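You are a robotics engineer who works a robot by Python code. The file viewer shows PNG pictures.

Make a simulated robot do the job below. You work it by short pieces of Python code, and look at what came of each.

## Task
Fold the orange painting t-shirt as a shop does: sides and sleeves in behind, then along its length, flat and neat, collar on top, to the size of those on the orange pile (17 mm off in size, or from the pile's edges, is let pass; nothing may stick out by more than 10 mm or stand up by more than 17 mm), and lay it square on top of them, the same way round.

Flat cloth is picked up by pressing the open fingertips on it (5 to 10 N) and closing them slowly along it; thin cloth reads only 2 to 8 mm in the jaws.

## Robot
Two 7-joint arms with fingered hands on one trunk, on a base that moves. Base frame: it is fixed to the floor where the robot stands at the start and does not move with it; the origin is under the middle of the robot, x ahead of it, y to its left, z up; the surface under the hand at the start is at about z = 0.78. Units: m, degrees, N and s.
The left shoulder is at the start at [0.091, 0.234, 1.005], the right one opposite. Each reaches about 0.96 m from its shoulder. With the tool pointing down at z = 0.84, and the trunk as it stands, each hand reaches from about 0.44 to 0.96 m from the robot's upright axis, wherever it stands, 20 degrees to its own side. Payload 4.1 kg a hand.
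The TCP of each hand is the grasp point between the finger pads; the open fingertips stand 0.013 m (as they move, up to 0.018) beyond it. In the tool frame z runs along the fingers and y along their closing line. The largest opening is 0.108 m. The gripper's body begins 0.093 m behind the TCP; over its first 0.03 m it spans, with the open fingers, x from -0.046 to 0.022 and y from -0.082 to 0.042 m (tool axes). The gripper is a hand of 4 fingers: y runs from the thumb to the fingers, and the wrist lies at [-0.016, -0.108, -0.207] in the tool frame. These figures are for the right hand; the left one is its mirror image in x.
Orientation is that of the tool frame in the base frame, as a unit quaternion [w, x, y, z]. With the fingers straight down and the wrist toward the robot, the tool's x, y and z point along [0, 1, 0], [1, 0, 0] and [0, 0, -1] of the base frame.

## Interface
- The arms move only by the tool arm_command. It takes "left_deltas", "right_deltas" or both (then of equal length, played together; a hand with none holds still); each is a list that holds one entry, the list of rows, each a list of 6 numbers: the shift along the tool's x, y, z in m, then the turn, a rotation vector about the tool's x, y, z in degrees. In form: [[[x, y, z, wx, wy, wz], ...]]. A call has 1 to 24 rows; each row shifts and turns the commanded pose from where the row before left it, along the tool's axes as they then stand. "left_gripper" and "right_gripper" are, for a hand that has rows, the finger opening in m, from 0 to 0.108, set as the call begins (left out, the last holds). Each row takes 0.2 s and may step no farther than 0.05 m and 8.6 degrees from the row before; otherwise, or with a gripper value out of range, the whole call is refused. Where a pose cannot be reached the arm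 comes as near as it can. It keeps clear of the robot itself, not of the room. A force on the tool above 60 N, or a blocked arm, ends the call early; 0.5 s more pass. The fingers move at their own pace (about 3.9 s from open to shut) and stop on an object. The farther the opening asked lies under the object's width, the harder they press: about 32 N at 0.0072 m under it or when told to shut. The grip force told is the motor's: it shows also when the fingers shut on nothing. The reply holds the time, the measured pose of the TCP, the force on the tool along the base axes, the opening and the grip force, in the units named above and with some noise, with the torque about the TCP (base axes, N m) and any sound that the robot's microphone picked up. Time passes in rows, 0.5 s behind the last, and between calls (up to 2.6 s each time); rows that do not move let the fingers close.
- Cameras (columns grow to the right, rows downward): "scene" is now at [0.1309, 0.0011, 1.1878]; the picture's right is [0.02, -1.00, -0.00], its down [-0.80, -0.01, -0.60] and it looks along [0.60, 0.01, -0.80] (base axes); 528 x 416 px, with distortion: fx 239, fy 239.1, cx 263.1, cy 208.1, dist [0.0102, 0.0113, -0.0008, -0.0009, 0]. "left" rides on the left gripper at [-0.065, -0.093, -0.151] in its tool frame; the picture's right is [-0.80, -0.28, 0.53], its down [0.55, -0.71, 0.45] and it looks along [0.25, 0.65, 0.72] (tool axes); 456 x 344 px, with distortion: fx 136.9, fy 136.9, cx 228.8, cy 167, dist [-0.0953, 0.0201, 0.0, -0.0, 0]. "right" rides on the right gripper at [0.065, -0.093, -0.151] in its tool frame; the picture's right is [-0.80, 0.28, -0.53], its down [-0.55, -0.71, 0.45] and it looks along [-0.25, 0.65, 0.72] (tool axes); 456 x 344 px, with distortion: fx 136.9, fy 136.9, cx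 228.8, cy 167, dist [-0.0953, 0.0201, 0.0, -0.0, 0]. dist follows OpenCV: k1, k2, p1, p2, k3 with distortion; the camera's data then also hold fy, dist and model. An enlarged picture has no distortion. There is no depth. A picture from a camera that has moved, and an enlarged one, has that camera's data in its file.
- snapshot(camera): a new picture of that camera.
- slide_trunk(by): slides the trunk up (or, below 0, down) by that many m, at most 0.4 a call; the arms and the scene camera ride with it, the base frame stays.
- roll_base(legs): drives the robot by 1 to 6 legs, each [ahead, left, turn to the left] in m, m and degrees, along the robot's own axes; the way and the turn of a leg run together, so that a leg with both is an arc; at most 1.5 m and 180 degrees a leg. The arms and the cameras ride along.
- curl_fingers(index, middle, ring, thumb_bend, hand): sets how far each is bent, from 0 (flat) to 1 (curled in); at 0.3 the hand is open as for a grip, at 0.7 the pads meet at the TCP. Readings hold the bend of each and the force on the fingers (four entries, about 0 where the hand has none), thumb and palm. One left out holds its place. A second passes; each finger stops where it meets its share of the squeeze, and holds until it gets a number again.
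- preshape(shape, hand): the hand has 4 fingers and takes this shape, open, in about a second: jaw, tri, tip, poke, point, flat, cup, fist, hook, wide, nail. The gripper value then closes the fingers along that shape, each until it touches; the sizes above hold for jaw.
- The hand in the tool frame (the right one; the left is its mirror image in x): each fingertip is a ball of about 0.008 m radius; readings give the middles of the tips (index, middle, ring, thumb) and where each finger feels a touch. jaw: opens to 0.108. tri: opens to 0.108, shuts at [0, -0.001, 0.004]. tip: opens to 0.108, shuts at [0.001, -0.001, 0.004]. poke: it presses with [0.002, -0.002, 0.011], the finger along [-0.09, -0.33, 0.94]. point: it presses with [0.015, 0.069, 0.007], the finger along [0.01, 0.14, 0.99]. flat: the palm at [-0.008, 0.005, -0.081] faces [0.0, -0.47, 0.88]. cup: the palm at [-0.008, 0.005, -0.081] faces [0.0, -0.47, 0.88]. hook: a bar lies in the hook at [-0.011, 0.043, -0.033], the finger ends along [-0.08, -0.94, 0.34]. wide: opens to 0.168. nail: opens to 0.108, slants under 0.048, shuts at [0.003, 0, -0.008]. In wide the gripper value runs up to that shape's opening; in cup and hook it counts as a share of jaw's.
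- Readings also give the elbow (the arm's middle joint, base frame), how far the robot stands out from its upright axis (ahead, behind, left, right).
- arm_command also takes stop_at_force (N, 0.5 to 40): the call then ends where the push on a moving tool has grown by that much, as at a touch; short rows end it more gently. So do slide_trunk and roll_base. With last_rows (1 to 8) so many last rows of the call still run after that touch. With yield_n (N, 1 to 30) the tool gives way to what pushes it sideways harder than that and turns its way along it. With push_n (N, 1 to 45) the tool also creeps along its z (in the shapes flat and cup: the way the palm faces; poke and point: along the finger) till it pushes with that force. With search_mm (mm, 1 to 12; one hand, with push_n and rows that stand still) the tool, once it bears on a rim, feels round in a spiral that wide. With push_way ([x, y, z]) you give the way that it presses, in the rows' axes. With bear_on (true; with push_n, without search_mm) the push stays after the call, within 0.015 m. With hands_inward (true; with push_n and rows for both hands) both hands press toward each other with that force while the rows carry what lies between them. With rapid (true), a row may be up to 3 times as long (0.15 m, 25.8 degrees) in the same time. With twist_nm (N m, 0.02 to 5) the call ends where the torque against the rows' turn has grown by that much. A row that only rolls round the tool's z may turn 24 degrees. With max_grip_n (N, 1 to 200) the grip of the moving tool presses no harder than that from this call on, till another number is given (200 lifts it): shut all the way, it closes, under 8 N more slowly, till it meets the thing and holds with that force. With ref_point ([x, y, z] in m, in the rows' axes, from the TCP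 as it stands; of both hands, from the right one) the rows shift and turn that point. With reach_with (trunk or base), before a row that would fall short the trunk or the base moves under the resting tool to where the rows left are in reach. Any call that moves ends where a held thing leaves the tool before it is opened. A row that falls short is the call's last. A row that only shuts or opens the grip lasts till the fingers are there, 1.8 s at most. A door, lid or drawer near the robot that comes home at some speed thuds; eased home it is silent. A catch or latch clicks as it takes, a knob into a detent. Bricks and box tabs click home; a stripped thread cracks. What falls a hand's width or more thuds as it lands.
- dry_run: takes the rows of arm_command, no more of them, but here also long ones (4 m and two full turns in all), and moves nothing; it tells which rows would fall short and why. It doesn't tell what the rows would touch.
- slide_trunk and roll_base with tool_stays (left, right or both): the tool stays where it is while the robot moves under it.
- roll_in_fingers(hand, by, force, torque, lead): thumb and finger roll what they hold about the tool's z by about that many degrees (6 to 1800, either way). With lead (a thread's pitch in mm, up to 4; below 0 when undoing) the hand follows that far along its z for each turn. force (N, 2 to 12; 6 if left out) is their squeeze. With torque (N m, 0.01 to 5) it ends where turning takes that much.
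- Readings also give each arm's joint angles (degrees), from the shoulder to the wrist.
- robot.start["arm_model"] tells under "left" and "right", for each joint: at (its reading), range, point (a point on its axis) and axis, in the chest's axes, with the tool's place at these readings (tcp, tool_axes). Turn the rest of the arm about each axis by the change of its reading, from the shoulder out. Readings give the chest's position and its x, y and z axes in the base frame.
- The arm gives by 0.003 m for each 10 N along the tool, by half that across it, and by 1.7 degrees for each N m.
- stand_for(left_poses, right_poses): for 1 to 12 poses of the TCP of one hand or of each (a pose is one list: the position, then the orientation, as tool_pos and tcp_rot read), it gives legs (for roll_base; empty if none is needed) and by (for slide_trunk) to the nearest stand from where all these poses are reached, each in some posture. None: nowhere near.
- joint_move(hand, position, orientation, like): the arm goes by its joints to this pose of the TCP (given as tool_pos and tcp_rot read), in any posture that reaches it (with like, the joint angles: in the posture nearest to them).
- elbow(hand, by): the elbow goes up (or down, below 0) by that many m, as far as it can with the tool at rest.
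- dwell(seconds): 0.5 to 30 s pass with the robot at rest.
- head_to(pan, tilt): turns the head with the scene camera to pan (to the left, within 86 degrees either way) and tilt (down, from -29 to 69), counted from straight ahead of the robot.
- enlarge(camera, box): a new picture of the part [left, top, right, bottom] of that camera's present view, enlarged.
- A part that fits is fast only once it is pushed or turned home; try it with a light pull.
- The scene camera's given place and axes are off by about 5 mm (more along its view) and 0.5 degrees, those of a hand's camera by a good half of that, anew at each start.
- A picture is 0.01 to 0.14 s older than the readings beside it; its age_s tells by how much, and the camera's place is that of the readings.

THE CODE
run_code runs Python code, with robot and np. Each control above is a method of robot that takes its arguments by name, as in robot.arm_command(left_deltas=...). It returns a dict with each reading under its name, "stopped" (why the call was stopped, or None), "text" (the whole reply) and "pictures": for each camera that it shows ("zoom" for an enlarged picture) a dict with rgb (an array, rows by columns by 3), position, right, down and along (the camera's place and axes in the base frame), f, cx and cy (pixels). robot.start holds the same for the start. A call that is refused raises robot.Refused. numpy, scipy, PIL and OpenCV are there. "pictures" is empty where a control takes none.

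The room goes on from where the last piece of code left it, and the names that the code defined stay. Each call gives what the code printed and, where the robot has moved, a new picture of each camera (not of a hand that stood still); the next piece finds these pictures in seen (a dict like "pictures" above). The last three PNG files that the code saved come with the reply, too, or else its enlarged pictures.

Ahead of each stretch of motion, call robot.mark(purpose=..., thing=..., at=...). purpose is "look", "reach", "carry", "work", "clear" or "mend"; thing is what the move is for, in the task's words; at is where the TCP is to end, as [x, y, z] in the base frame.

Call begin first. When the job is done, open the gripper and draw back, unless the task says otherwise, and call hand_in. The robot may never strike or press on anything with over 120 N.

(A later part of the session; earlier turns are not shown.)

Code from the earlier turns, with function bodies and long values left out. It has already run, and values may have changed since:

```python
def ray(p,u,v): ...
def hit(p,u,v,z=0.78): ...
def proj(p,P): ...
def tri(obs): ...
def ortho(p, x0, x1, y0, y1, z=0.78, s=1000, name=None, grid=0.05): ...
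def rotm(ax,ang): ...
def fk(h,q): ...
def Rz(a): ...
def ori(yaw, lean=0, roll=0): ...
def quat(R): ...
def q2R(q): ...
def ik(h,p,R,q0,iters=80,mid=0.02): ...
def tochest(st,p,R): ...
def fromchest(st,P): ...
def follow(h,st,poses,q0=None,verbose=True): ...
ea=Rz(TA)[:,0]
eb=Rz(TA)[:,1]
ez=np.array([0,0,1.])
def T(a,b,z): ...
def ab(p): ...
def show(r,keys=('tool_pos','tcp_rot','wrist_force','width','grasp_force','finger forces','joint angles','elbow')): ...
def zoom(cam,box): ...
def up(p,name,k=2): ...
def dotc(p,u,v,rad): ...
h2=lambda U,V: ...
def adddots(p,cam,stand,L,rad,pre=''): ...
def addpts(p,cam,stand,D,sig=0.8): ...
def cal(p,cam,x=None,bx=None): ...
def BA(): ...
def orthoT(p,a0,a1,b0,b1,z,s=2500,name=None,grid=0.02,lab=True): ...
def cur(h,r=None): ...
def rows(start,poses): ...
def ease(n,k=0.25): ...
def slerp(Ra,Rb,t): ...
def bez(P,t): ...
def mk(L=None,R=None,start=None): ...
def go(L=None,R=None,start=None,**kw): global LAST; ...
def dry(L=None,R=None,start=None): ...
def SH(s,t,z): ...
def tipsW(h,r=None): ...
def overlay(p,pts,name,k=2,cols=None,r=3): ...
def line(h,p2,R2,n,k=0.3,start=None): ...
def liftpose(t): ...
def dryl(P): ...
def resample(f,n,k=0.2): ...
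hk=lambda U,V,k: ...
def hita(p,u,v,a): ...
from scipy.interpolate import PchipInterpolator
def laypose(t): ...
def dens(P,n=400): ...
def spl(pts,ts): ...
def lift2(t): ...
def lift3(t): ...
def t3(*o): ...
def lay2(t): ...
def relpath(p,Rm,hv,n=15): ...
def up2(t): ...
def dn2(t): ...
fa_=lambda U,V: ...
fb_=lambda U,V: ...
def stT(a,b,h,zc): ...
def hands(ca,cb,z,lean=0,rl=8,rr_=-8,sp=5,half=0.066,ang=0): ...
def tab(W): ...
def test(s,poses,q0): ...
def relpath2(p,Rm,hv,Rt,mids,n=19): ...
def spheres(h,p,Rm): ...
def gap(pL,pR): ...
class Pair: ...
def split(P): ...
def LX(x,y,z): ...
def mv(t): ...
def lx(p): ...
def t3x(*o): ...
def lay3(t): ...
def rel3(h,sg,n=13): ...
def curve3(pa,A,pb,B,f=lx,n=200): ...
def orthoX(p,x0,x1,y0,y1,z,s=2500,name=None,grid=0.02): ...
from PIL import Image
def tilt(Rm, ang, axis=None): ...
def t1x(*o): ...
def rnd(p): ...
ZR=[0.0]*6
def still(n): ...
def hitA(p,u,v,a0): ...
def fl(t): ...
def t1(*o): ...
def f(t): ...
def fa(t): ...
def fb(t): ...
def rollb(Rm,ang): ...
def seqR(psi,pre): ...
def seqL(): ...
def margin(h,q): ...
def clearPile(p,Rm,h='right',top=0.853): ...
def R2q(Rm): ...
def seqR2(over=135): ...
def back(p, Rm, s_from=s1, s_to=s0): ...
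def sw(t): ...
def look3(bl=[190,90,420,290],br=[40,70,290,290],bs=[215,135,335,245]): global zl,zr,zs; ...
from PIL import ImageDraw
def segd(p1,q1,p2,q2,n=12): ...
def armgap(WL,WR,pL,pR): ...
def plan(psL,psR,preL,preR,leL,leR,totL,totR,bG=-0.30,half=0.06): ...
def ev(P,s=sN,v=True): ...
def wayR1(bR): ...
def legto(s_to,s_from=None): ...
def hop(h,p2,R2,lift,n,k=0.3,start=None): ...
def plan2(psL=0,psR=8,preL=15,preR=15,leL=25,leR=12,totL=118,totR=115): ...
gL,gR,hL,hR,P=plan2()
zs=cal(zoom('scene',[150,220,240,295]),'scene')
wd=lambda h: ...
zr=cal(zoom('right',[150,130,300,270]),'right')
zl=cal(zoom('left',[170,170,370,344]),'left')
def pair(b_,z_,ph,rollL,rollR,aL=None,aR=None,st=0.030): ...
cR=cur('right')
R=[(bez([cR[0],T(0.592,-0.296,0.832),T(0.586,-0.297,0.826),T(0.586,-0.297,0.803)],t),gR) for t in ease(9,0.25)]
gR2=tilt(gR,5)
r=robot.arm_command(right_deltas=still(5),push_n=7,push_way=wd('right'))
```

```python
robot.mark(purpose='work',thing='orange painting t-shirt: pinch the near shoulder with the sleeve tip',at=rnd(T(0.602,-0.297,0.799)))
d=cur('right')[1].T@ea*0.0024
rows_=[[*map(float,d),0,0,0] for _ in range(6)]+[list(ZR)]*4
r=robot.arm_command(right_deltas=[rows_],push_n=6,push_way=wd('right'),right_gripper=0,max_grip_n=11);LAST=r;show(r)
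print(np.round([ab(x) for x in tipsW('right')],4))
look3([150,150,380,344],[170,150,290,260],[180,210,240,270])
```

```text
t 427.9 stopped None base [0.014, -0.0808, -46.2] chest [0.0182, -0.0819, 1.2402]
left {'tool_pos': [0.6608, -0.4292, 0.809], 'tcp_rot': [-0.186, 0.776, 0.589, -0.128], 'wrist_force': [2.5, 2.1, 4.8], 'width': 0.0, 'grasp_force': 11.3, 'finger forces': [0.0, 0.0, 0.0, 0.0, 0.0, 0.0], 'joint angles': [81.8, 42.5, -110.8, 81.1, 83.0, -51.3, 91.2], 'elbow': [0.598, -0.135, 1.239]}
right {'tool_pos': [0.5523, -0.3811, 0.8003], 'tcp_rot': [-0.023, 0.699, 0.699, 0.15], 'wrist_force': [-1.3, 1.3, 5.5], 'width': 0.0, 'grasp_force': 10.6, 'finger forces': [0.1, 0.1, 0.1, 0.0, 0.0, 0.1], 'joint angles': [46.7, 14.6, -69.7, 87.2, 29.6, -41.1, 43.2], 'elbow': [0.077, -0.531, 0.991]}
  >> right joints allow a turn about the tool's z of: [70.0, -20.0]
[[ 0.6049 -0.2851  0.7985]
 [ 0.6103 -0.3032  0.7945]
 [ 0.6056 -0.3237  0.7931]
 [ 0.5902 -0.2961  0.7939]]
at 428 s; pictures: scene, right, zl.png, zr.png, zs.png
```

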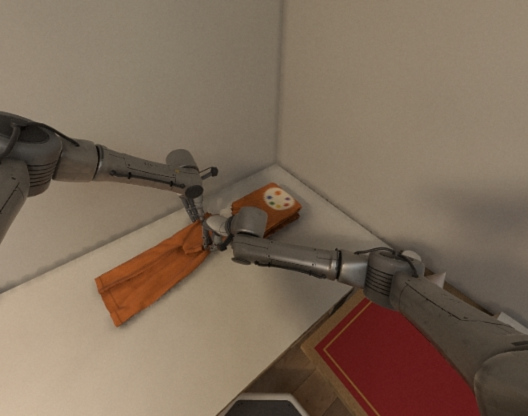

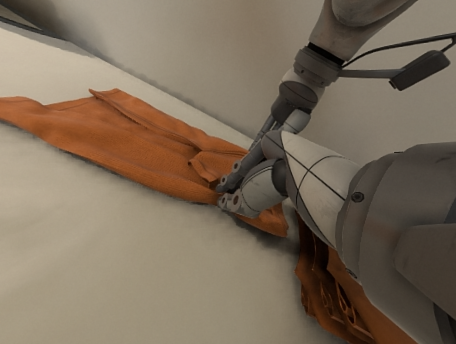

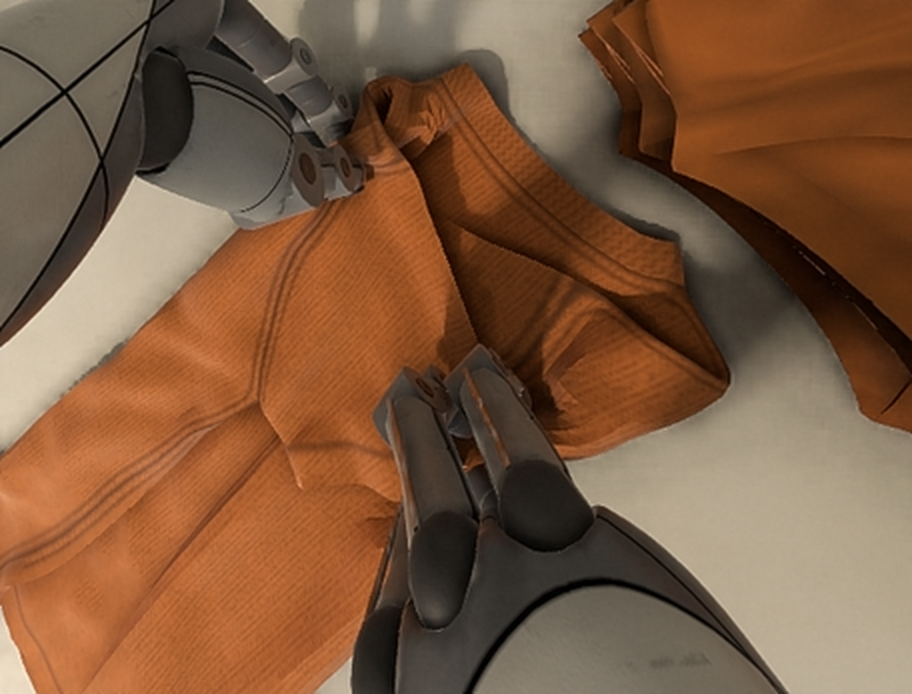

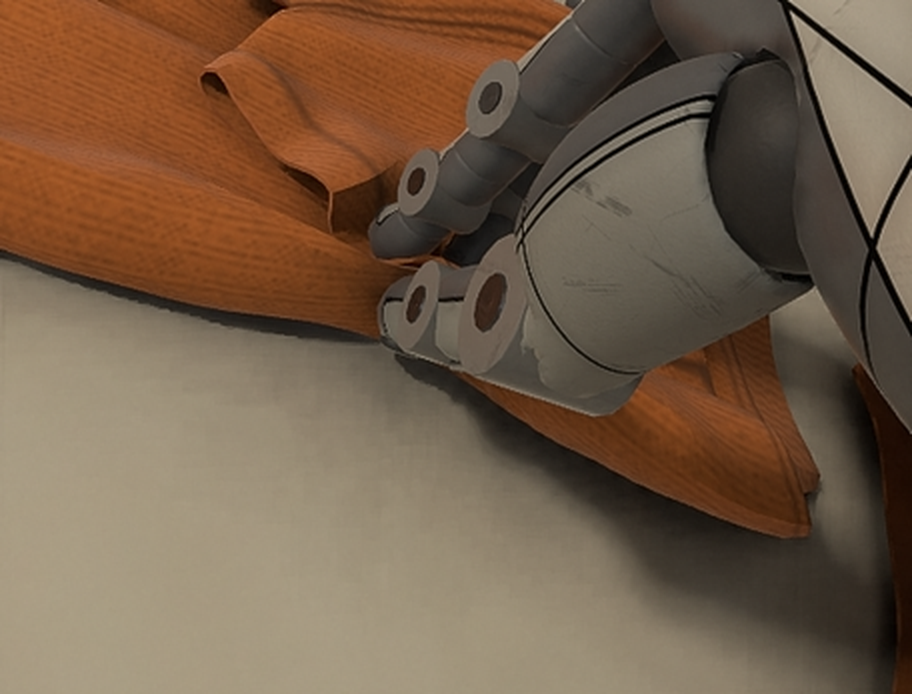

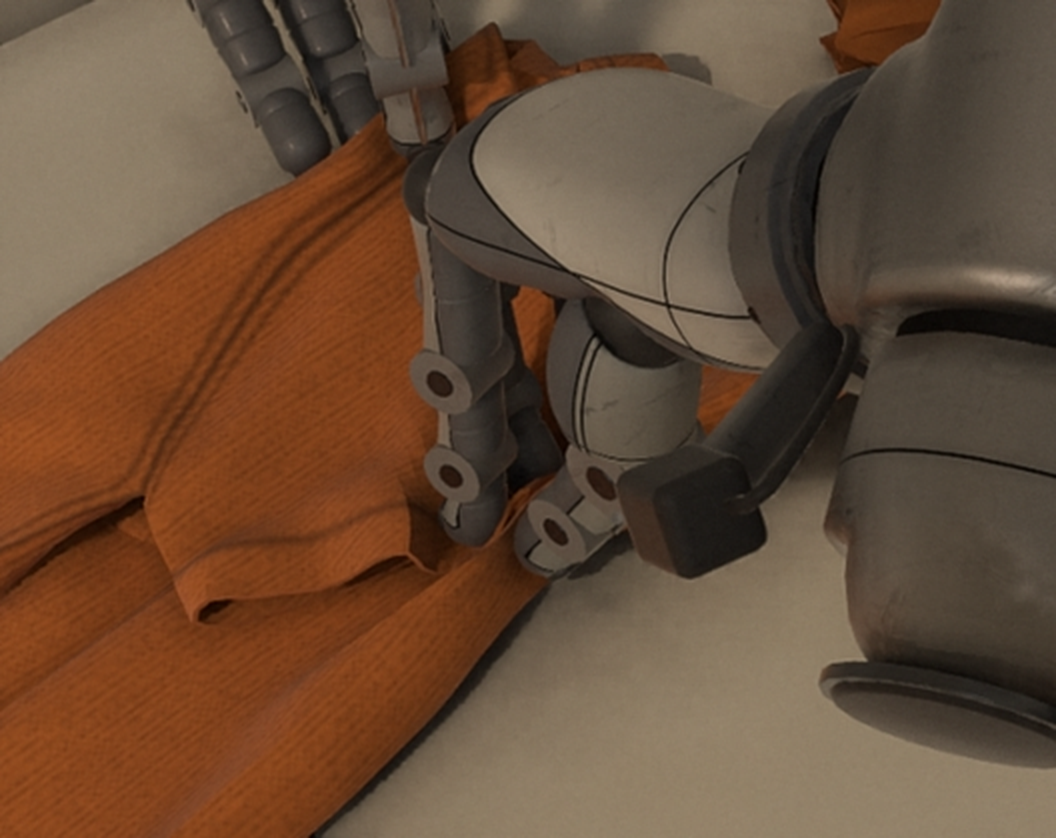

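```python
hR=tilt(gR,20);AL,AR=0.664,0.551
cL,cR=cur('left'),cur('right')
eL,eR=pair(-0.305,0.89,35,30,30)
robot.mark(purpose='carry',thing='orange painting t-shirt, by its shoulders toward the orange pile',at=rnd(eR[0]))
tt=ease(10,0.35)
L=[(bez([cL[0],cL[0]+0.06*ez+0.008*eb-0.01*ea,eL[0]],t),slerp(cL[1],eL[1],t)) for t in tt]
R=[(bez([cR[0],cR[0]+0.058*ez+0.005*eb-0.01*ea,eR[0]+0.004*ez],t),slerp(cR[1],eR[1],t)) for t in tt]
print([round(np.linalg.norm(a[0]-b[0]),3) for a,b in zip(L,R)])
r=go(L,R)
look3([150,150,380,344],[60,80,320,300],[120,170,280,320])
```

```text
[np.float64(0.119), np.float64(0.119), np.float64(0.119), np.float64(0.118), np.float64(0.118), np.float64(0.118), np.float64(0.117), np.float64(0.117), np.float64(0.116), np.float64(0.116)]
t 430.6 stopped None base [0.014, -0.0807, -46.2] chest [0.0185, -0.0815, 1.2405]
left {'tool_pos': [0.6094, -0.4226, 0.9075], 'tcp_rot': [-0.08, 0.79, 0.56, -0.238], 'wrist_force': [2.1, 1.3, 1.8], 'width': 0.0, 'grasp_force': 10.6, 'finger forces': [0.0, 0.0, 0.0, 0.0, 0.1, 0.0], 'joint angles': [85.7, 59.5, -108.2, 107.5, 66.4, -41.7, 110.5], 'elbow': [0.624, -0.038, 1.298]}
right {'tool_pos': [0.5003, -0.3823, 0.8911], 'tcp_rot': [0.221, 0.639, 0.737, 0.008], 'wrist_force': [-4.5, 1.6, 0.3], 'width': 0.0, 'grasp_force': 10.9, 'finger forces': [0.0, 0.0, 0.0, 0.0, 0.0, 0.0], 'joint angles': [46.9, 19.5, -75.7, 109.3, -0.5, -63.5, 42.7], 'elbow': [0.056, -0.553, 0.998]}
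  >> left joints allow a turn about the tool's z of: [40.0, -120.0]
  >> right joints allow a turn about the tool's z of: [70.0, -70.0]
left off mm [0.7 0.4 0.3] deg [0.2 0.2 0.3]
right off mm [-0.2 -0.1 -2.9] deg [-0.3  0.5  0.1]
at 431 s; pictures: scene, right, left, zl.png, zr.png, zs.png
```

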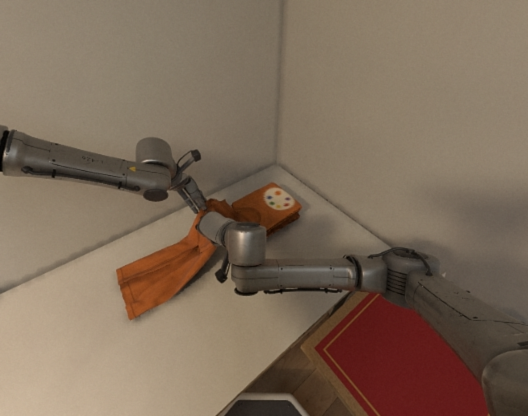

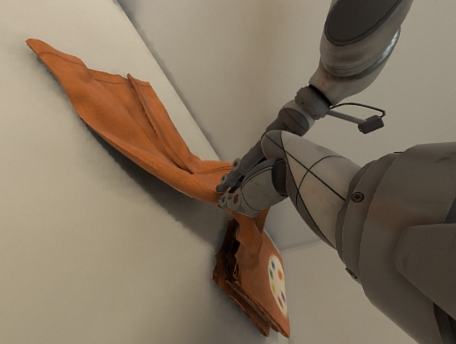

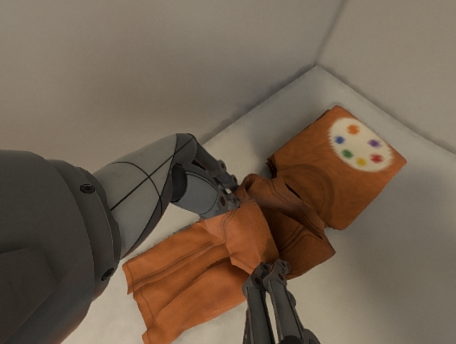

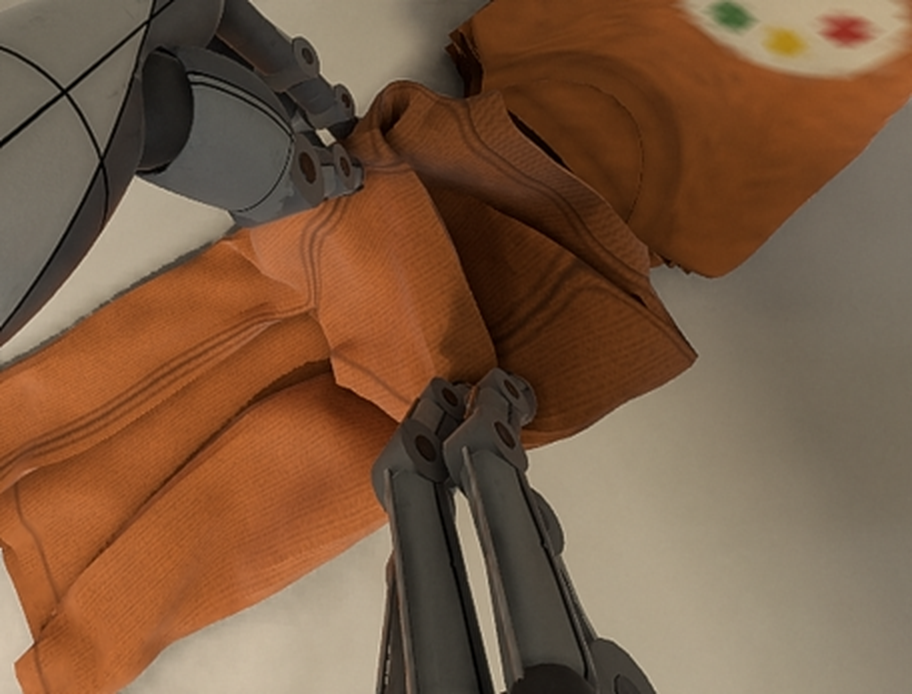

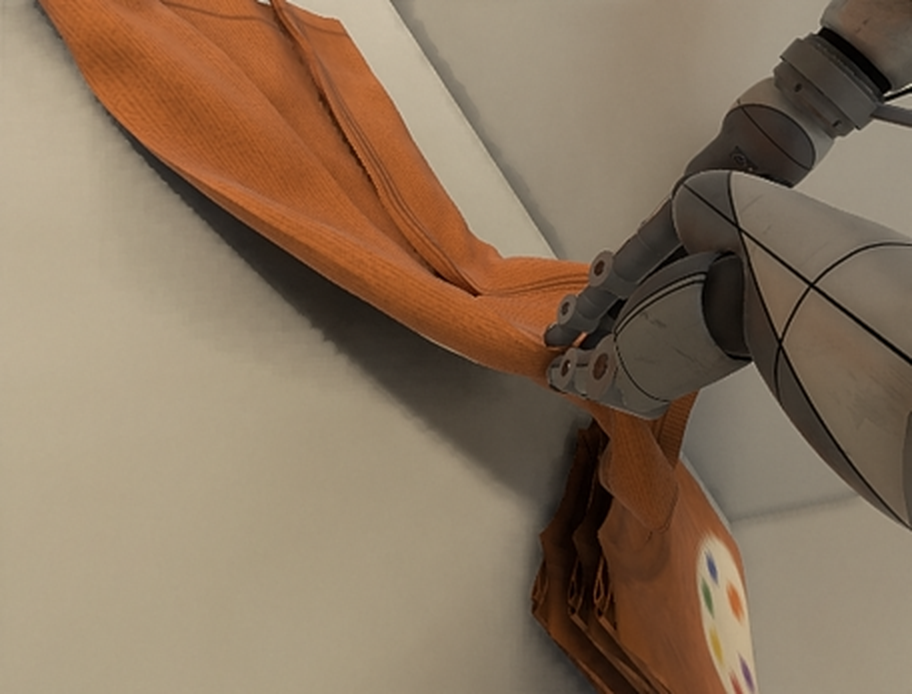

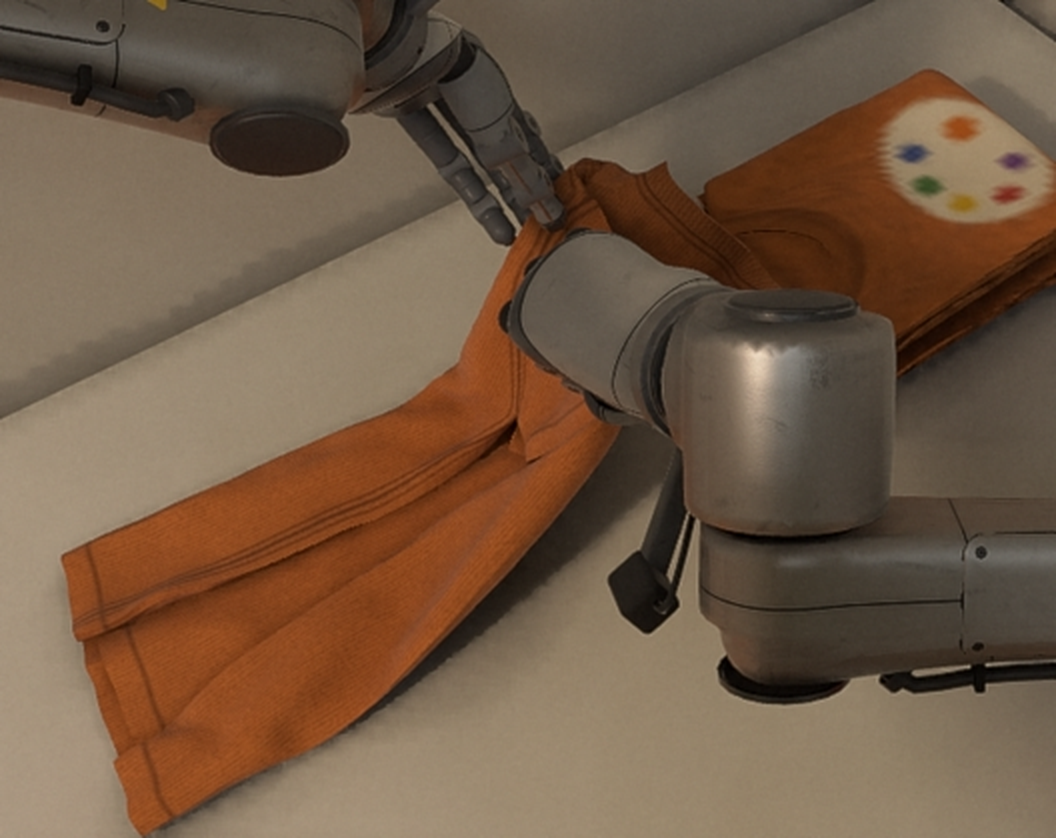

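```python
print('hem near',t3((zs,143,835),(zl,35,690)) , ab(hit(zs,*h2(143,835),0.79)),'hem far',ab(hit(zs,*h2(62,556),0.795)))
def route(W,n,k=0.25):
    W=np.array(W,float);s=np.r_[0,np.cumsum(np.linalg.norm(np.diff(W[:,:2],axis=0),axis=1)+0.0007*np.abs(np.diff(W[:,4])))];s/=s[-1]
    X=PchipInterpolator(s,W)(ease(n,k));P=[pair(*x[:5],aL=x[5],aR=x[6],st=x[7]) for x in X]
    return [p[0] for p in P],[p[1] for p in P]
W=[(-0.305,0.891,35,30,30,0.664,0.551,0.030),(-0.40,0.935,40,38,38,0.663,0.552,0.043),(-0.56,0.965,45,48,48,0.663,0.552,0.044)]
L,R=route(W,16)
print([round(np.linalg.norm(a[0]-b[0]),3) for a,b in zip(L,R)])
robot.mark(purpose='carry',thing='orange painting t-shirt, onto the orange pile',at=rnd(R[-1][0]))
r=go(L,R)
look3([100,150,380,344],[20,20,320,300],[160,130,330,290])
```

```text
hem near (array([ 0.5368, -0.01  ,  0.7759]), array([5.5, 5.5])) [ 0.5236 -0.0172  0.79  ] hem far [ 0.6975 -0.0276  0.795 ]
[np.float64(0.117), np.float64(0.117), np.float64(0.117), np.float64(0.118), np.float64(0.118), np.float64(0.119), np.float64(0.119), np.float64(0.119), np.float64(0.119), np.float64(0.119), np.float64(0.119), np.float64(0.119), np.float64(0.119), np.float64(0.119), np.float64(0.119), np.float64(0.119)]
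t 435.6 stopped None base [0.014, -0.0808, -46.2] chest [0.0179, -0.0834, 1.2402]
left {'tool_pos': [0.5688, -0.6811, 0.9964], 'tcp_rot': [0.034, 0.79, 0.511, -0.337], 'wrist_force': [0.2, -0.2, 3.0], 'width': 0.0, 'grasp_force': 10.9, 'finger forces': [0.0, 0.0, 0.0, 0.1, 0.0, 0.0], 'joint angles': [89.0, 34.0, -96.9, 75.5, 76.0, -34.8, 105.9], 'elbow': [0.563, -0.199, 1.274]}
right {'tool_pos': [0.4628, -0.6353, 0.9638], 'tcp_rot': [0.303, 0.601, 0.731, -0.115], 'wrist_force': [-3.3, 2.4, 1.7], 'width': 0.0, 'grasp_force': 10.9, 'finger forces': [0.0, 0.0, 0.0, 0.1, 0.0, 0.0], 'joint angles': [56.1, 44.2, -71.2, 108.6, 12.1, -50.2, 27.5], 'elbow': [-0.03, -0.658, 1.112]}
  >> left joints allow a turn about the tool's z of: [30.0, -50.0]
  >> right joints allow a turn about the tool's z of: [130.0, -120.0]
left off mm [-0.7  0.5  0.3] deg [-0.  -0.3 -0.1]
right off mm [-1.5 -0.7 -1.2] deg [ 0.1 -0.3 -0.3]
at 436 s; pictures: scene, right, left, zl.png, zr.png, zs.png
```

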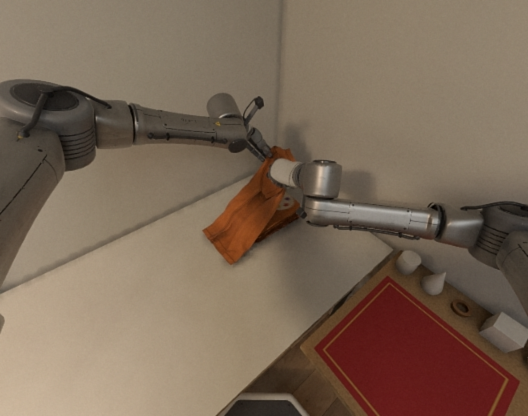

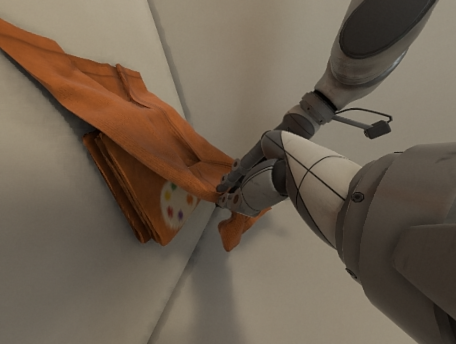

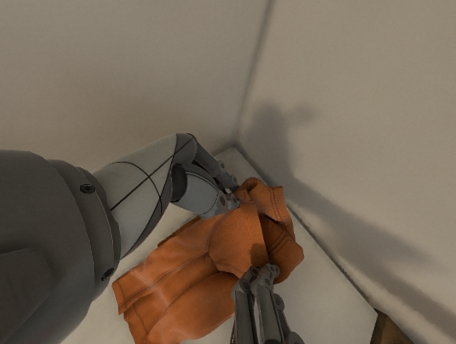

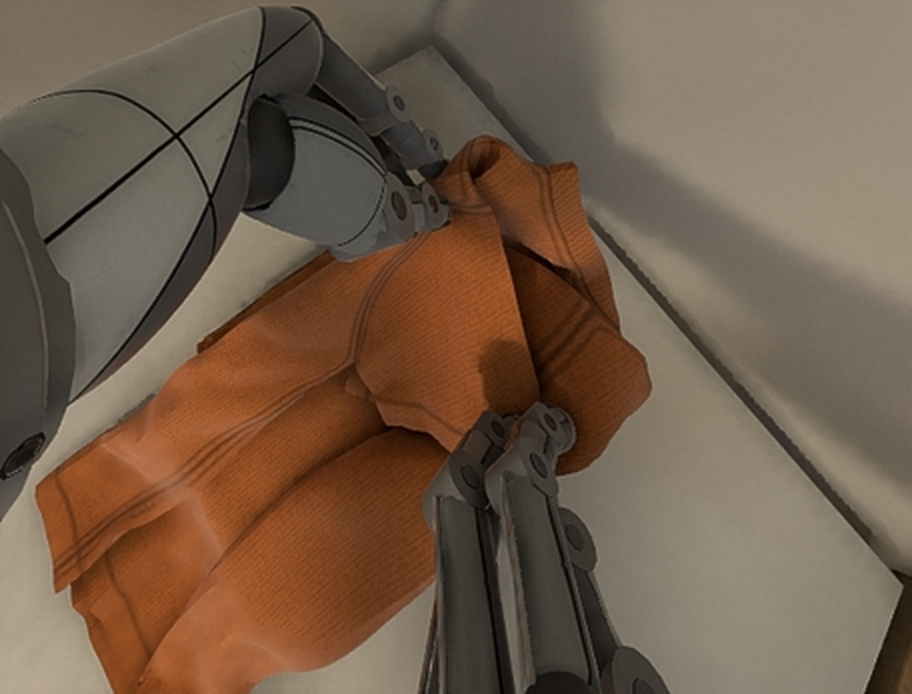

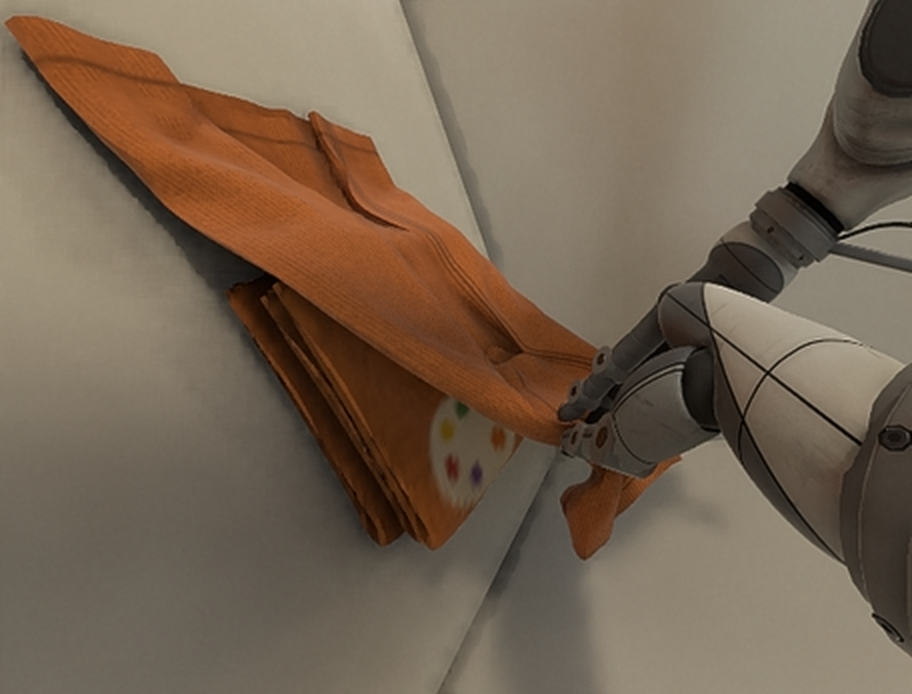

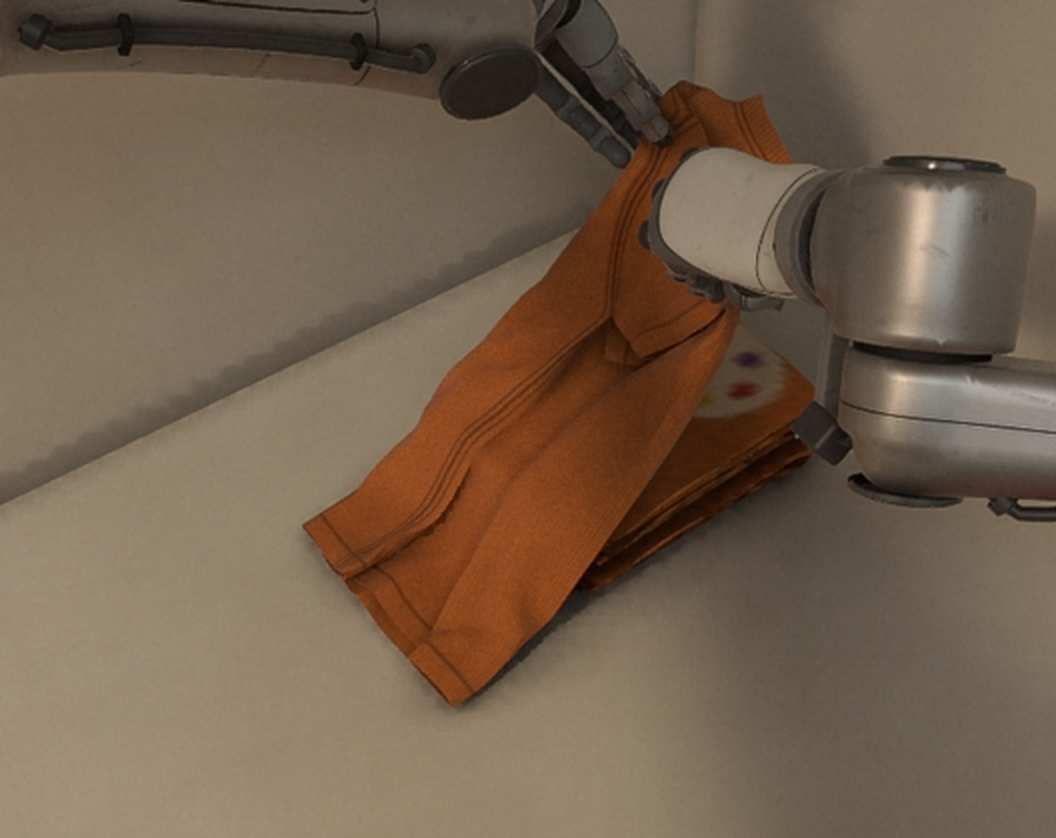

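```python
print('hem near',t3((zs,455,708),(zr,7,22)),'hem far',t3((zs,303,525),(zr,370,137),(zl,37,492)))
print('near shoulder',t3((zr,585,558),(zl,650,385)),'far tip',t3((zs,762,96),(zl,573,163)),'far sh',t3((zs,683,81),(zl,483,136)))
print('armpit',t3((zs,610,318),(zl,352,366),(zr,522,350)))
print(ab(cur('left')[0]),ab(cur('right')[0]),ab(np.array(LAST['right_elbow'])))
```

```text
hem near (array([ 0.5027, -0.3154,  0.7869]), array([1.8, 1.8])) hem far (array([ 0.6758, -0.3083,  0.7924]), array([1.6, 1.1, 2.3]))
near shoulder (array([ 0.5234, -0.6395,  0.9485]), array([0.6, 0.6])) far tip (array([ 0.6308, -0.6539,  1.0089]), array([0.3, 0.3])) far sh (array([ 0.6646, -0.6193,  1.0177]), array([2.4, 2.4]))
armpit (array([ 0.6171, -0.5211,  0.9023]), array([0.3, 0.8, 0.5]))
[ 0.6622 -0.5907  0.9964] [ 0.5506 -0.5609  0.9638] [ 0.0664 -0.6553  1.112 ]
at 436 s; pictures: none, as the robot has not moved
```

```python
qLn=np.array(LAST['left_joint angles']);qRn=np.array(LAST['right_joint angles']);bx=LAST['robot x, y, heading'];sN=(bx[0],bx[1],bx[2],1.24)
def pair(b_,z_,ph,rollL,rollR,aL=None,aR=None,st=0.040,leR=20,leL=30):
    d=st*np.array([-np.cos(np.radians(ph)),np.sin(np.radians(ph))])
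    return (T(AL if aL is None else aL,b_+d[0],z_+d[1]),rollb(tilt(gL,-leL),rollL)),(T(AR if aR is None else aR,b_,z_),rollb(tilt(gR,leR),rollR))
def route(W,n,k=0.25):
    W=np.array(W,float);s=np.r_[0,np.cumsum(np.linalg.norm(np.diff(W[:,:2],axis=0),axis=1)+0.0012*np.abs(np.diff(W[:,4])))];s/=s[-1]
    X=PchipInterpolator(s,W)(ease(n,k));P=[pair(*x) for x in X]
    return [p[0] for p in P],[p[1] for p in P]
AL,AR=0.673,0.561
for le in(20,35,50):
    print('lean',le)
    W=[(-0.62,0.985,45,62,62,AL,AR,0.04,20),(-0.685,1.01,50,80,80,AL,AR,0.04,min(le,25)),(-0.655,0.955,70,90,100,AL,AR,0.04,min(le,35)),(-0.62,0.96,100,105,130,AL,AR,0.04,le),(-0.57,0.94,135,115,160,AL,AR,0.04,le),(-0.53,0.905,160,110,160,AL,AR,0.04,le)]
    ev([pair(*w) for w in W],sN)
```

```text
lean 20
[ 0.67 -0.65  1.01] err 0.000 0.000 m 45 40 gap 0.051 arm 0.123 clr 0.188 0.172 wall 0.084 [ 68.  22. -56.  64.  55. -43.  89.] [ 53.  42. -64. 104.  10. -53.  10.] [ 0.55 -0.14  1.14] [ 0.07 -0.65  1.09]
[ 0.67 -0.71  1.04] err 0.000 0.000 m 34 45 gap 0.051 arm 0.116 clr 0.184 0.177 wall 0.084 [ 66.  11. -44.  50.  53. -26.  77.] [ 49.  41. -59.  99.   0. -52.  -5.] [ 0.51 -0.18  1.11] [ 0.06 -0.64  1.07]
[ 0.67 -0.67  0.99] err 0.000 0.000 m 36 52 gap 0.051 arm 0.120 clr 0.117 0.093 wall 0.084 [ 54.  13. -40.  58.  54. -15.  71.] [ 38.  29. -55.  90. -29. -50. -13.] [ 0.5  -0.13  1.04] [ 0.06 -0.58  0.98]
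[ 0.67 -0.61  1.  ] err 0.000 0.000 m 45 46 gap 0.052 arm 0.131 clr 0.076 0.050 wall 0.084 [ 49.  22. -49.  67.  65.   5.  68.] [ 33.  23. -55.  79. -63. -48. -15.] [ 0.53 -0.07  1.02] [ 0.06 -0.54  0.95]
[ 0.67 -0.54  0.97] err 0.000 0.000 m 51 43 gap 0.053 arm 0.152 clr 0.038 -0.010 wall 0.084 [ 44.  28. -58.  69.  59.  27.  80.] [ 37.  20. -66.  63. -89. -57. -10.] [ 0.53 -0.02  1.01] [ 0.09 -0.53  0.96]
[ 0.67 -0.49  0.92] err 0.000 0.000 m 55 39 gap 0.053 arm 0.164 clr 0.018 -0.029 wall 0.084 [ 38.  32. -59.  73.  56.  25.  80.] [ 36.  16. -69.  57. -91. -61.  -8.] [0.53 0.03 0.99] [ 0.1  -0.5   0.94]
lean 35
[ 0.67 -0.65  1.01] err 0.000 0.000 m 45 40 gap 0.051 arm 0.123 clr 0.188 0.172 wall 0.084 [ 68.  22. -56.  64.  55. -43.  89.] [ 53.  42. -64. 104.  10. -53.  10.] [ 0.55 -0.14  1.14] [ 0.07 -0.65  1.09]
[ 0.67 -0.71  1.04] err 0.000 0.000 m 34 45 gap 0.052 arm 0.120 clr 0.184 0.176 wall 0.084 [ 66.  11. -44.  50.  53. -26.  77.] [ 49.  43. -59.  99.   2. -46.  -6.] [ 0.51 -0.18  1.11] [ 0.05 -0.65  1.08]
[ 0.67 -0.67  0.99] err 0.000 0.000 m 36 50 gap 0.053 arm 0.133 clr 0.117 0.100 wall 0.084 [ 54.  13. -40.  58.  54. -15.  71.] [ 38.  37. -57.  94. -20. -34. -19.] [ 0.5  -0.13  1.04] [ 0.03 -0.61  1.01]
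[ 0.67 -0.61  1.  ] err 0.000 0.000 m 45 52 gap 0.053 arm 0.142 clr 0.076 0.068 wall 0.084 [ 49.  22. -49.  67.  65.   5.  68.] [ 32.  29. -55.  88. -47. -36. -31.] [ 0.53 -0.07  1.02] [ 0.03 -0.56  0.96]
[ 0.67 -0.54  0.97] err 0.000 0.000 m 51 49 gap 0.054 arm 0.160 clr 0.038 0.017 wall 0.084 [ 44.  28. -58.  69.  59.  27.  80.] [ 32.  26. -61.  76. -79. -40. -28.] [ 0.53 -0.02  1.01] [ 0.04 -0.55  0.95]
[ 0.67 -0.49  0.92] err 0.000 0.000 m 55 45 gap 0.055 arm 0.172 clr 0.018 -0.004 wall 0.084 [ 38.  32. -59.  73.  56.  25.  80.] [ 32.  22. -65.  72. -82. -45. -26.] [0.53 0.03 0.99] [ 0.05 -0.52  0.94]
lean 50
[ 0.67 -0.65  1.01] err 0.000 0.000 m 45 40 gap 0.051 arm 0.123 clr 0.188 0.172 wall 0.084 [ 68.  22. -56.  64.  55. -43.  89.] [ 53.  42. -64. 104.  10. -53.  10.] [ 0.55 -0.14  1.14] [ 0.07 -0.65  1.09]
[ 0.67 -0.71  1.04] err 0.000 0.000 m 34 45 gap 0.052 arm 0.120 clr 0.184 0.176 wall 0.084 [ 66.  11. -44.  50.  53. -26.  77.] [ 49.  43. -59.  99.   2. -46.  -6.] [ 0.51 -0.18  1.11] [ 0.05 -0.65  1.08]
[ 0.67 -0.67  0.99] err 0.000 0.000 m 36 50 gap 0.053 arm 0.133 clr 0.117 0.100 wall 0.084 [ 54.  13. -40.  58.  54. -15.  71.] [ 38.  37. -57.  94. -20. -34. -19.] [ 0.5  -0.13  1.04] [ 0.03 -0.61  1.01]
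[ 0.67 -0.61  1.  ] err 0.000 0.000 m 45 49 gap 0.055 arm 0.153 clr 0.076 0.087 wall 0.084 [ 49.  22. -49.  67.  65.   5.  68.] [ 39.  40. -63.  95. -27. -29. -41.] [ 0.53 -0.07  1.02] [ 0.02 -0.62  1.02]
[ 0.67 -0.54  0.97] err 0.000 0.000 m 51 54 gap 0.056 arm 0.169 clr 0.038 0.043 wall 0.084 [ 44.  28. -58.  69.  59.  27.  80.] [ 33.  31. -61.  88. -50. -34. -57.] [ 0.53 -0.02  1.01] [ 0.02 -0.57  0.97]
[ 0.67 -0.49  0.92] err 0.000 0.000 m 55 48 gap 0.057 arm 0.181 clr 0.018 0.018 wall 0.084 [ 38.  32. -59.  73.  56.  25.  80.] [ 28.  25. -61.  84. -57. -34. -56.] [0.53 0.03 0.99] [ 0.02 -0.53  0.94]
at 436 s; pictures: none, as the robot has not moved
```

```python
def armW(h,q,s):
    t,Rt,pts,axs=fk(h,q);return fromchest(s,pts),(Rz(s[2])@np.array(axs).T).T
S=cal(seen['scene'],'scene')
im=Image.fromarray(zs['rgb']).resize((1056,838),Image.LANCZOS);d=ImageDraw.Draw(im)
for h,q in(('left',qLn),('right',qRn)):
    W,A=armW(h,q,sN);print(h,[ab(w).round(3).tolist() for w in W[3:]],ab(A[5]).round(2))
    for k in np.arange(-0.14,0.141,0.02):
        uv=proj(zs,(W[5]+k*A[5])[None])[0]*2;d.ellipse([uv[0]-3,uv[1]-3,uv[0]+3,uv[1]+3],fill=(0,255,0) if abs(k)>0.001 else (255,0,0));d.text((uv[0]+6,uv[1]-5),'%.2f'%k,fill=(255,255,0))
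im.save('m.png')
```

```text
left [[0.587, -0.117, 1.277], [0.611, -0.219, 1.243], [0.654, -0.441, 1.186], [0.665, -0.474, 1.143]] [-0.9   0.22 -0.39]
right [[0.067, -0.658, 1.114], [0.168, -0.62, 1.091], [0.375, -0.515, 1.121], [0.422, -0.524, 1.093]] [ 0.41 -0.42  0.81]
at 436 s; pictures: m.png
```

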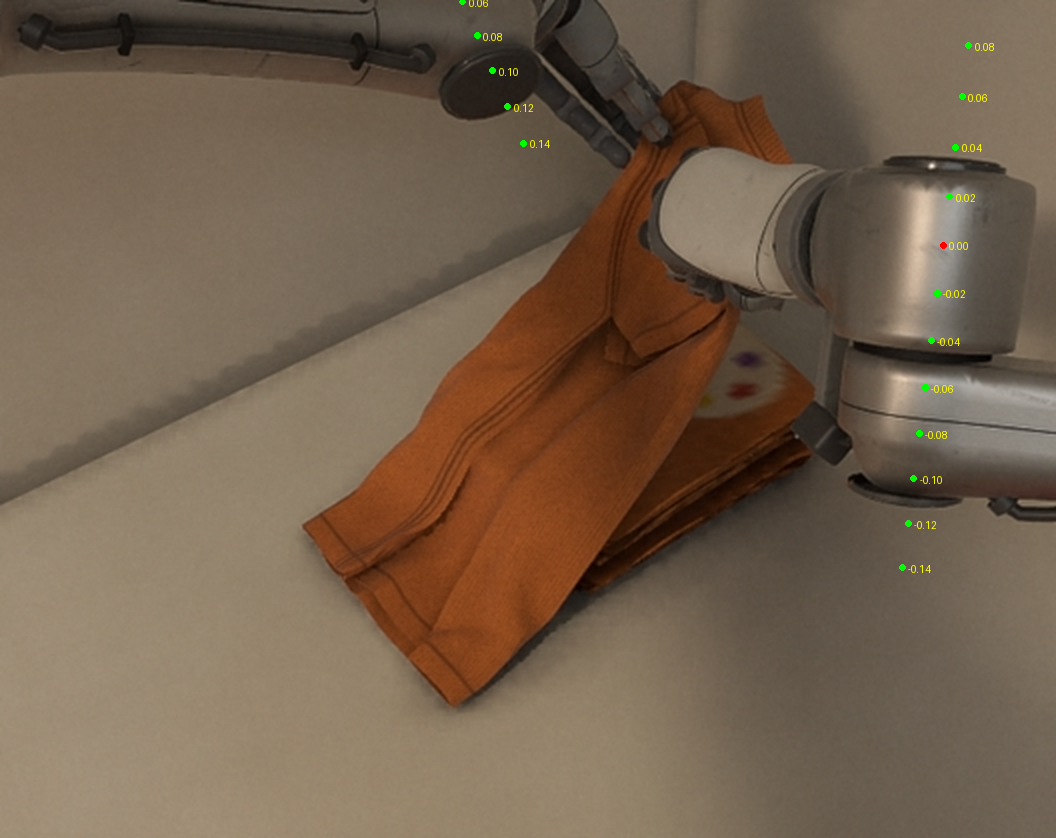

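```python
def caps(h,q,s):
    W,A=armW(h,q,s);m=1 if h=='right' else -1;a5=A[5]*m;out=[]
    for k in np.linspace(-0.085,0.012,5): out.append((W[5]+k*a5,0.045))
    for t in np.linspace(0,1,6): out.append((W[4]*(1-t)+(W[5]-0.07*a5)*t,0.042))
    out+= [(W[3],0.07),(W[4],0.055),(W[6],0.04)]
    return out
def envc(C,top=0.86):
    tb=pl=wl=9
    for c,r_ in C:
        x=ab(c);tb=min(tb,x[2]-0.78-r_);wl=min(wl,0.83-x[0]-r_,x[1]+0.773-r_)
        pl=min(pl,np.linalg.norm([max(0.512-x[0],0,x[0]-0.69),max(-0.635-x[1],0,x[1]+0.415),max(0,x[2]-top)])-r_)
    return tb,pl,wl
def ev2(Ls,Rs,s=None,v=True):
    s=sN if s is None else s
    oL=follow('left',s,Ls,np.array(LAST['left_joint angles']),verbose=False) if Ls else None
    oR=follow('right',s,Rs,np.array(LAST['right_joint angles']),verbose=False) if Rs else None
    for i in range(len(Ls or Rs)):
        txt='';CC={}
        for h,o,P in(('left',oL,Ls),('right',oR,Rs)):
            if o:
                C=caps(h,o[i][0],s);CC[h]=C+spheres(h,*P[i]);cp=clearPile(*P[i],h=h,top=0.853)
                txt+='%s %s e%.3f m%.0f arm tb %.3f pl %.3f wl %.3f hand %.3f | '%(h[0],ab(P[i][0]).round(3),o[i][1],margin(h,o[i][0]),*envc(C),min(cp[:2]+cp[4:]))
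        if len(CC)==2: txt+='gap %.3f'%min(np.linalg.norm(a[0]-b[0])-a[1]-b[1] for a in CC['left'] for b in CC['right'])
        print(txt)
for le,ro in((35,135),(50,150),(50,170),(60,170)):
    print('lean',le,ro)
    W=[(-0.62,0.985,45,62,62,AL,AR,0.04,20),(-0.685,1.01,50,80,80,AL,AR,0.04,min(le,25)),(-0.655,0.955,70,90,100,AL,AR,0.04,min(le,35)),(-0.62,0.96,100,105,125,AL,AR,0.04,le),(-0.57,0.94,135,115,ro,AL,AR,0.04,le),(-0.53,0.905,160,110,ro,AL,AR,0.04,le)]
    P=[pair(*w) for w in W];ev2([p[0] for p in P],[p[1] for p in P])
```

```text
lean 35 135
l [ 0.673 -0.648  1.013] e0.000 m45 arm tb 0.285 pl 0.223 wl 0.107 hand 0.185 | r [ 0.561 -0.62   0.985] e0.000 m40 arm tb 0.230 pl 0.202 wl 0.054 hand 0.169 | gap 0.051
l [ 0.673 -0.711  1.041] e0.000 m34 arm tb 0.261 pl 0.200 wl 0.107 hand 0.181 | r [ 0.561 -0.685  1.01 ] e0.000 m45 arm tb 0.216 pl 0.192 wl 0.054 hand 0.173 | gap 0.052
l [ 0.673 -0.669  0.993] e0.000 m36 arm tb 0.193 pl 0.121 wl 0.107 hand 0.114 | r [ 0.561 -0.655  0.955] e0.000 m50 arm tb 0.120 pl 0.144 wl 0.093 hand 0.097 | gap 0.053
l [ 0.673 -0.613  0.999] e0.000 m45 arm tb 0.150 pl 0.076 wl 0.108 hand 0.073 | r [ 0.561 -0.62   0.96 ] e0.000 m53 arm tb 0.073 pl 0.116 wl 0.135 hand 0.071 | gap 0.053
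l [ 0.673 -0.542  0.968] e0.000 m51 arm tb 0.080 pl 0.036 wl 0.107 hand 0.036 | r [ 0.561 -0.57   0.94 ] e0.000 m47 arm tb 0.032 pl 0.091 wl 0.173 hand 0.040 | gap 0.054
l [ 0.673 -0.492  0.919] e0.000 m55 arm tb 0.051 pl 0.064 wl 0.107 hand 0.016 | r [ 0.561 -0.53   0.905] e0.000 m43 arm tb -0.002 pl 0.073 wl 0.200 hand 0.011 | gap 0.055
lean 50 150
l [ 0.673 -0.648  1.013] e0.000 m45 arm tb 0.285 pl 0.223 wl 0.107 hand 0.185 | r [ 0.561 -0.62   0.985] e0.000 m40 arm tb 0.230 pl 0.202 wl 0.054 hand 0.169 | gap 0.051
l [ 0.673 -0.711  1.041] e0.000 m34 arm tb 0.261 pl 0.200 wl 0.107 hand 0.181 | r [ 0.561 -0.685  1.01 ] e0.000 m45 arm tb 0.216 pl 0.192 wl 0.054 hand 0.173 | gap 0.052
l [ 0.673 -0.669  0.993] e0.000 m36 arm tb 0.193 pl 0.121 wl 0.107 hand 0.114 | r [ 0.561 -0.655  0.955] e0.000 m50 arm tb 0.120 pl 0.144 wl 0.093 hand 0.097 | gap 0.053
l [ 0.673 -0.613  0.999] e0.000 m45 arm tb 0.150 pl 0.076 wl 0.108 hand 0.073 | r [ 0.561 -0.62   0.96 ] e0.000 m49 arm tb 0.107 pl 0.143 wl 0.080 hand 0.089 | gap 0.055
l [ 0.673 -0.542  0.968] e0.000 m51 arm tb 0.080 pl 0.036 wl 0.107 hand 0.036 | r [ 0.561 -0.57   0.94 ] e0.000 m53 arm tb 0.049 pl 0.108 wl 0.127 hand 0.048 | gap 0.055
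l [ 0.673 -0.492  0.919] e0.000 m55 arm tb 0.051 pl 0.064 wl 0.107 hand 0.016 | r [ 0.561 -0.53   0.905] e0.000 m49 arm tb 0.014 pl 0.090 wl 0.166 hand 0.022 | gap 0.057
lean 50 170
l [ 0.673 -0.648  1.013] e0.000 m45 arm tb 0.285 pl 0.223 wl 0.107 hand 0.185 | r [ 0.561 -0.62   0.985] e0.000 m40 arm tb 0.230 pl 0.202 wl 0.054 hand 0.169 | gap 0.051
l [ 0.673 -0.711  1.041] e0.000 m34 arm tb 0.261 pl 0.200 wl 0.107 hand 0.181 | r [ 0.561 -0.685  1.01 ] e0.000 m45 arm tb 0.216 pl 0.192 wl 0.054 hand 0.173 | gap 0.052
l [ 0.673 -0.669  0.993] e0.000 m36 arm tb 0.193 pl 0.121 wl 0.107 hand 0.114 | r [ 0.561 -0.655  0.955] e0.000 m50 arm tb 0.120 pl 0.144 wl 0.093 hand 0.097 | gap 0.053
l [ 0.673 -0.613  0.999] e0.000 m45 arm tb 0.150 pl 0.076 wl 0.108 hand 0.073 | r [ 0.561 -0.62   0.96 ] e0.000 m49 arm tb 0.107 pl 0.143 wl 0.080 hand 0.089 | gap 0.055
l [ 0.673 -0.542  0.968] e0.000 m51 arm tb 0.080 pl 0.036 wl 0.107 hand 0.036 | r [ 0.561 -0.57   0.94 ] e0.000 m54 arm tb 0.022 pl 0.094 wl 0.134 hand 0.033 | gap 0.056
l [ 0.673 -0.492  0.919] e0.000 m55 arm tb 0.051 pl 0.064 wl 0.107 hand 0.016 | r [ 0.561 -0.53   0.905] e0.000 m48 arm tb -0.013 pl 0.081 wl 0.169 hand 0.012 | gap 0.057
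lean 60 170
l [ 0.673 -0.648  1.013] e0.000 m45 arm tb 0.285 pl 0.223 wl 0.107 hand 0.185 | r [ 0.561 -0.62   0.985] e0.000 m40 arm tb 0.230 pl 0.202 wl 0.054 hand 0.169 | gap 0.051
l [ 0.673 -0.711  1.041] e0.000 m34 arm tb 0.261 pl 0.200 wl 0.107 hand 0.181 | r [ 0.561 -0.685  1.01 ] e0.000 m45 arm tb 0.216 pl 0.192 wl 0.054 hand 0.173 | gap 0.052
l [ 0.673 -0.669  0.993] e0.000 m36 arm tb 0.193 pl 0.121 wl 0.107 hand 0.114 | r [ 0.561 -0.655  0.955] e0.000 m50 arm tb 0.120 pl 0.144 wl 0.093 hand 0.097 | gap 0.053
l [ 0.673 -0.613  0.999] e0.000 m45 arm tb 0.150 pl 0.076 wl 0.108 hand 0.073 | r [ 0.561 -0.62   0.96 ] e0.000 m47 arm tb 0.132 pl 0.158 wl 0.048 hand 0.100 | gap 0.055
l [ 0.673 -0.542  0.968] e0.000 m51 arm tb 0.080 pl 0.036 wl 0.107 hand 0.036 | r [ 0.561 -0.57   0.94 ] e0.000 m51 arm tb 0.058 pl 0.112 wl 0.096 hand 0.050 | gap 0.057
l [ 0.673 -0.492  0.919] e0.000 m55 arm tb 0.051 pl 0.064 wl 0.107 hand 0.016 | r [ 0.561 -0.53   0.905] e0.000 m53 arm tb 0.022 pl 0.094 wl 0.134 hand 0.025 | gap 0.058
at 436 s; pictures: none, as the robot has not moved
```

```python
W=[(-0.561,0.964,45,48,48,0.662,0.551,0.044,20),(-0.62,0.982,45,62,64,0.675,0.564,0.040,20),(-0.675,1.002,48,76,82,0.674,0.563,0.040,22)]
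L,R=route(W,12)
robot.mark(purpose='carry',thing='orange painting t-shirt, onto the orange pile',at=rnd(R[-1][0]))
r=go(L,R)
def actual():
    s=(*LAST['robot x, y, heading'],LAST['chest position'][2])
    for h in('left','right'): print(h,'table %.3f pile %.3f wall %.3f'%envc(caps(h,np.array(LAST[h+'_joint angles']),s)),'tcp',ab(cur(h)[0]).round(4))
actual()
look3([100,150,380,344],[20,20,320,300],[200,100,350,260])
```

```text
t 439.4 stopped None base [0.014, -0.0807, -46.2] chest [0.0177, -0.0841, 1.2401]
left {'tool_pos': [0.5643, -0.7928, 1.0318], 'tcp_rot': [0.201, 0.746, 0.416, -0.48], 'wrist_force': [0.2, -1.4, 2.6], 'width': 0.0, 'grasp_force': 11.0, 'finger forces': [0.0, 0.1, 0.0, 0.1, 0.1, 0.0], 'joint angles': [78.6, 21.0, -84.5, 52.6, 58.4, -10.8, 110.8], 'elbow': [0.518, -0.244, 1.186]}
right {'tool_pos': [0.4585, -0.7502, 1.0017], 'tcp_rot': [0.438, 0.467, 0.689, -0.34], 'wrist_force': [-4.0, 1.9, 3.0], 'width': 0.0, 'grasp_force': 11.0, 'finger forces': [0.0, 0.1, 0.0, 0.1, 0.1, 0.0], 'joint angles': [60.5, 47.2, -77.9, 98.6, -5.2, -48.5, 14.4], 'elbow': [-0.033, -0.669, 1.142]}
  >> left joints allow a turn about the tool's z of: [30.0, -40.0]
  >> right joints allow a turn about the tool's z of: [130.0, -120.0]
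left off mm [ 0.  -0.1  0.1] deg [ 0.1  0.1 -0.2]
right off mm [ 0.1 -0.2 -0.3] deg [0.  0.2 0.2]
left table 0.263 pile 0.183 wall 0.107 tcp [ 0.6741 -0.7019  1.0318]
right table 0.204 pile 0.185 wall 0.034 tcp [ 0.5632 -0.6752  1.0017]
at 440 s; pictures: scene, right, left, zl.png, zr.png, zs.png
```

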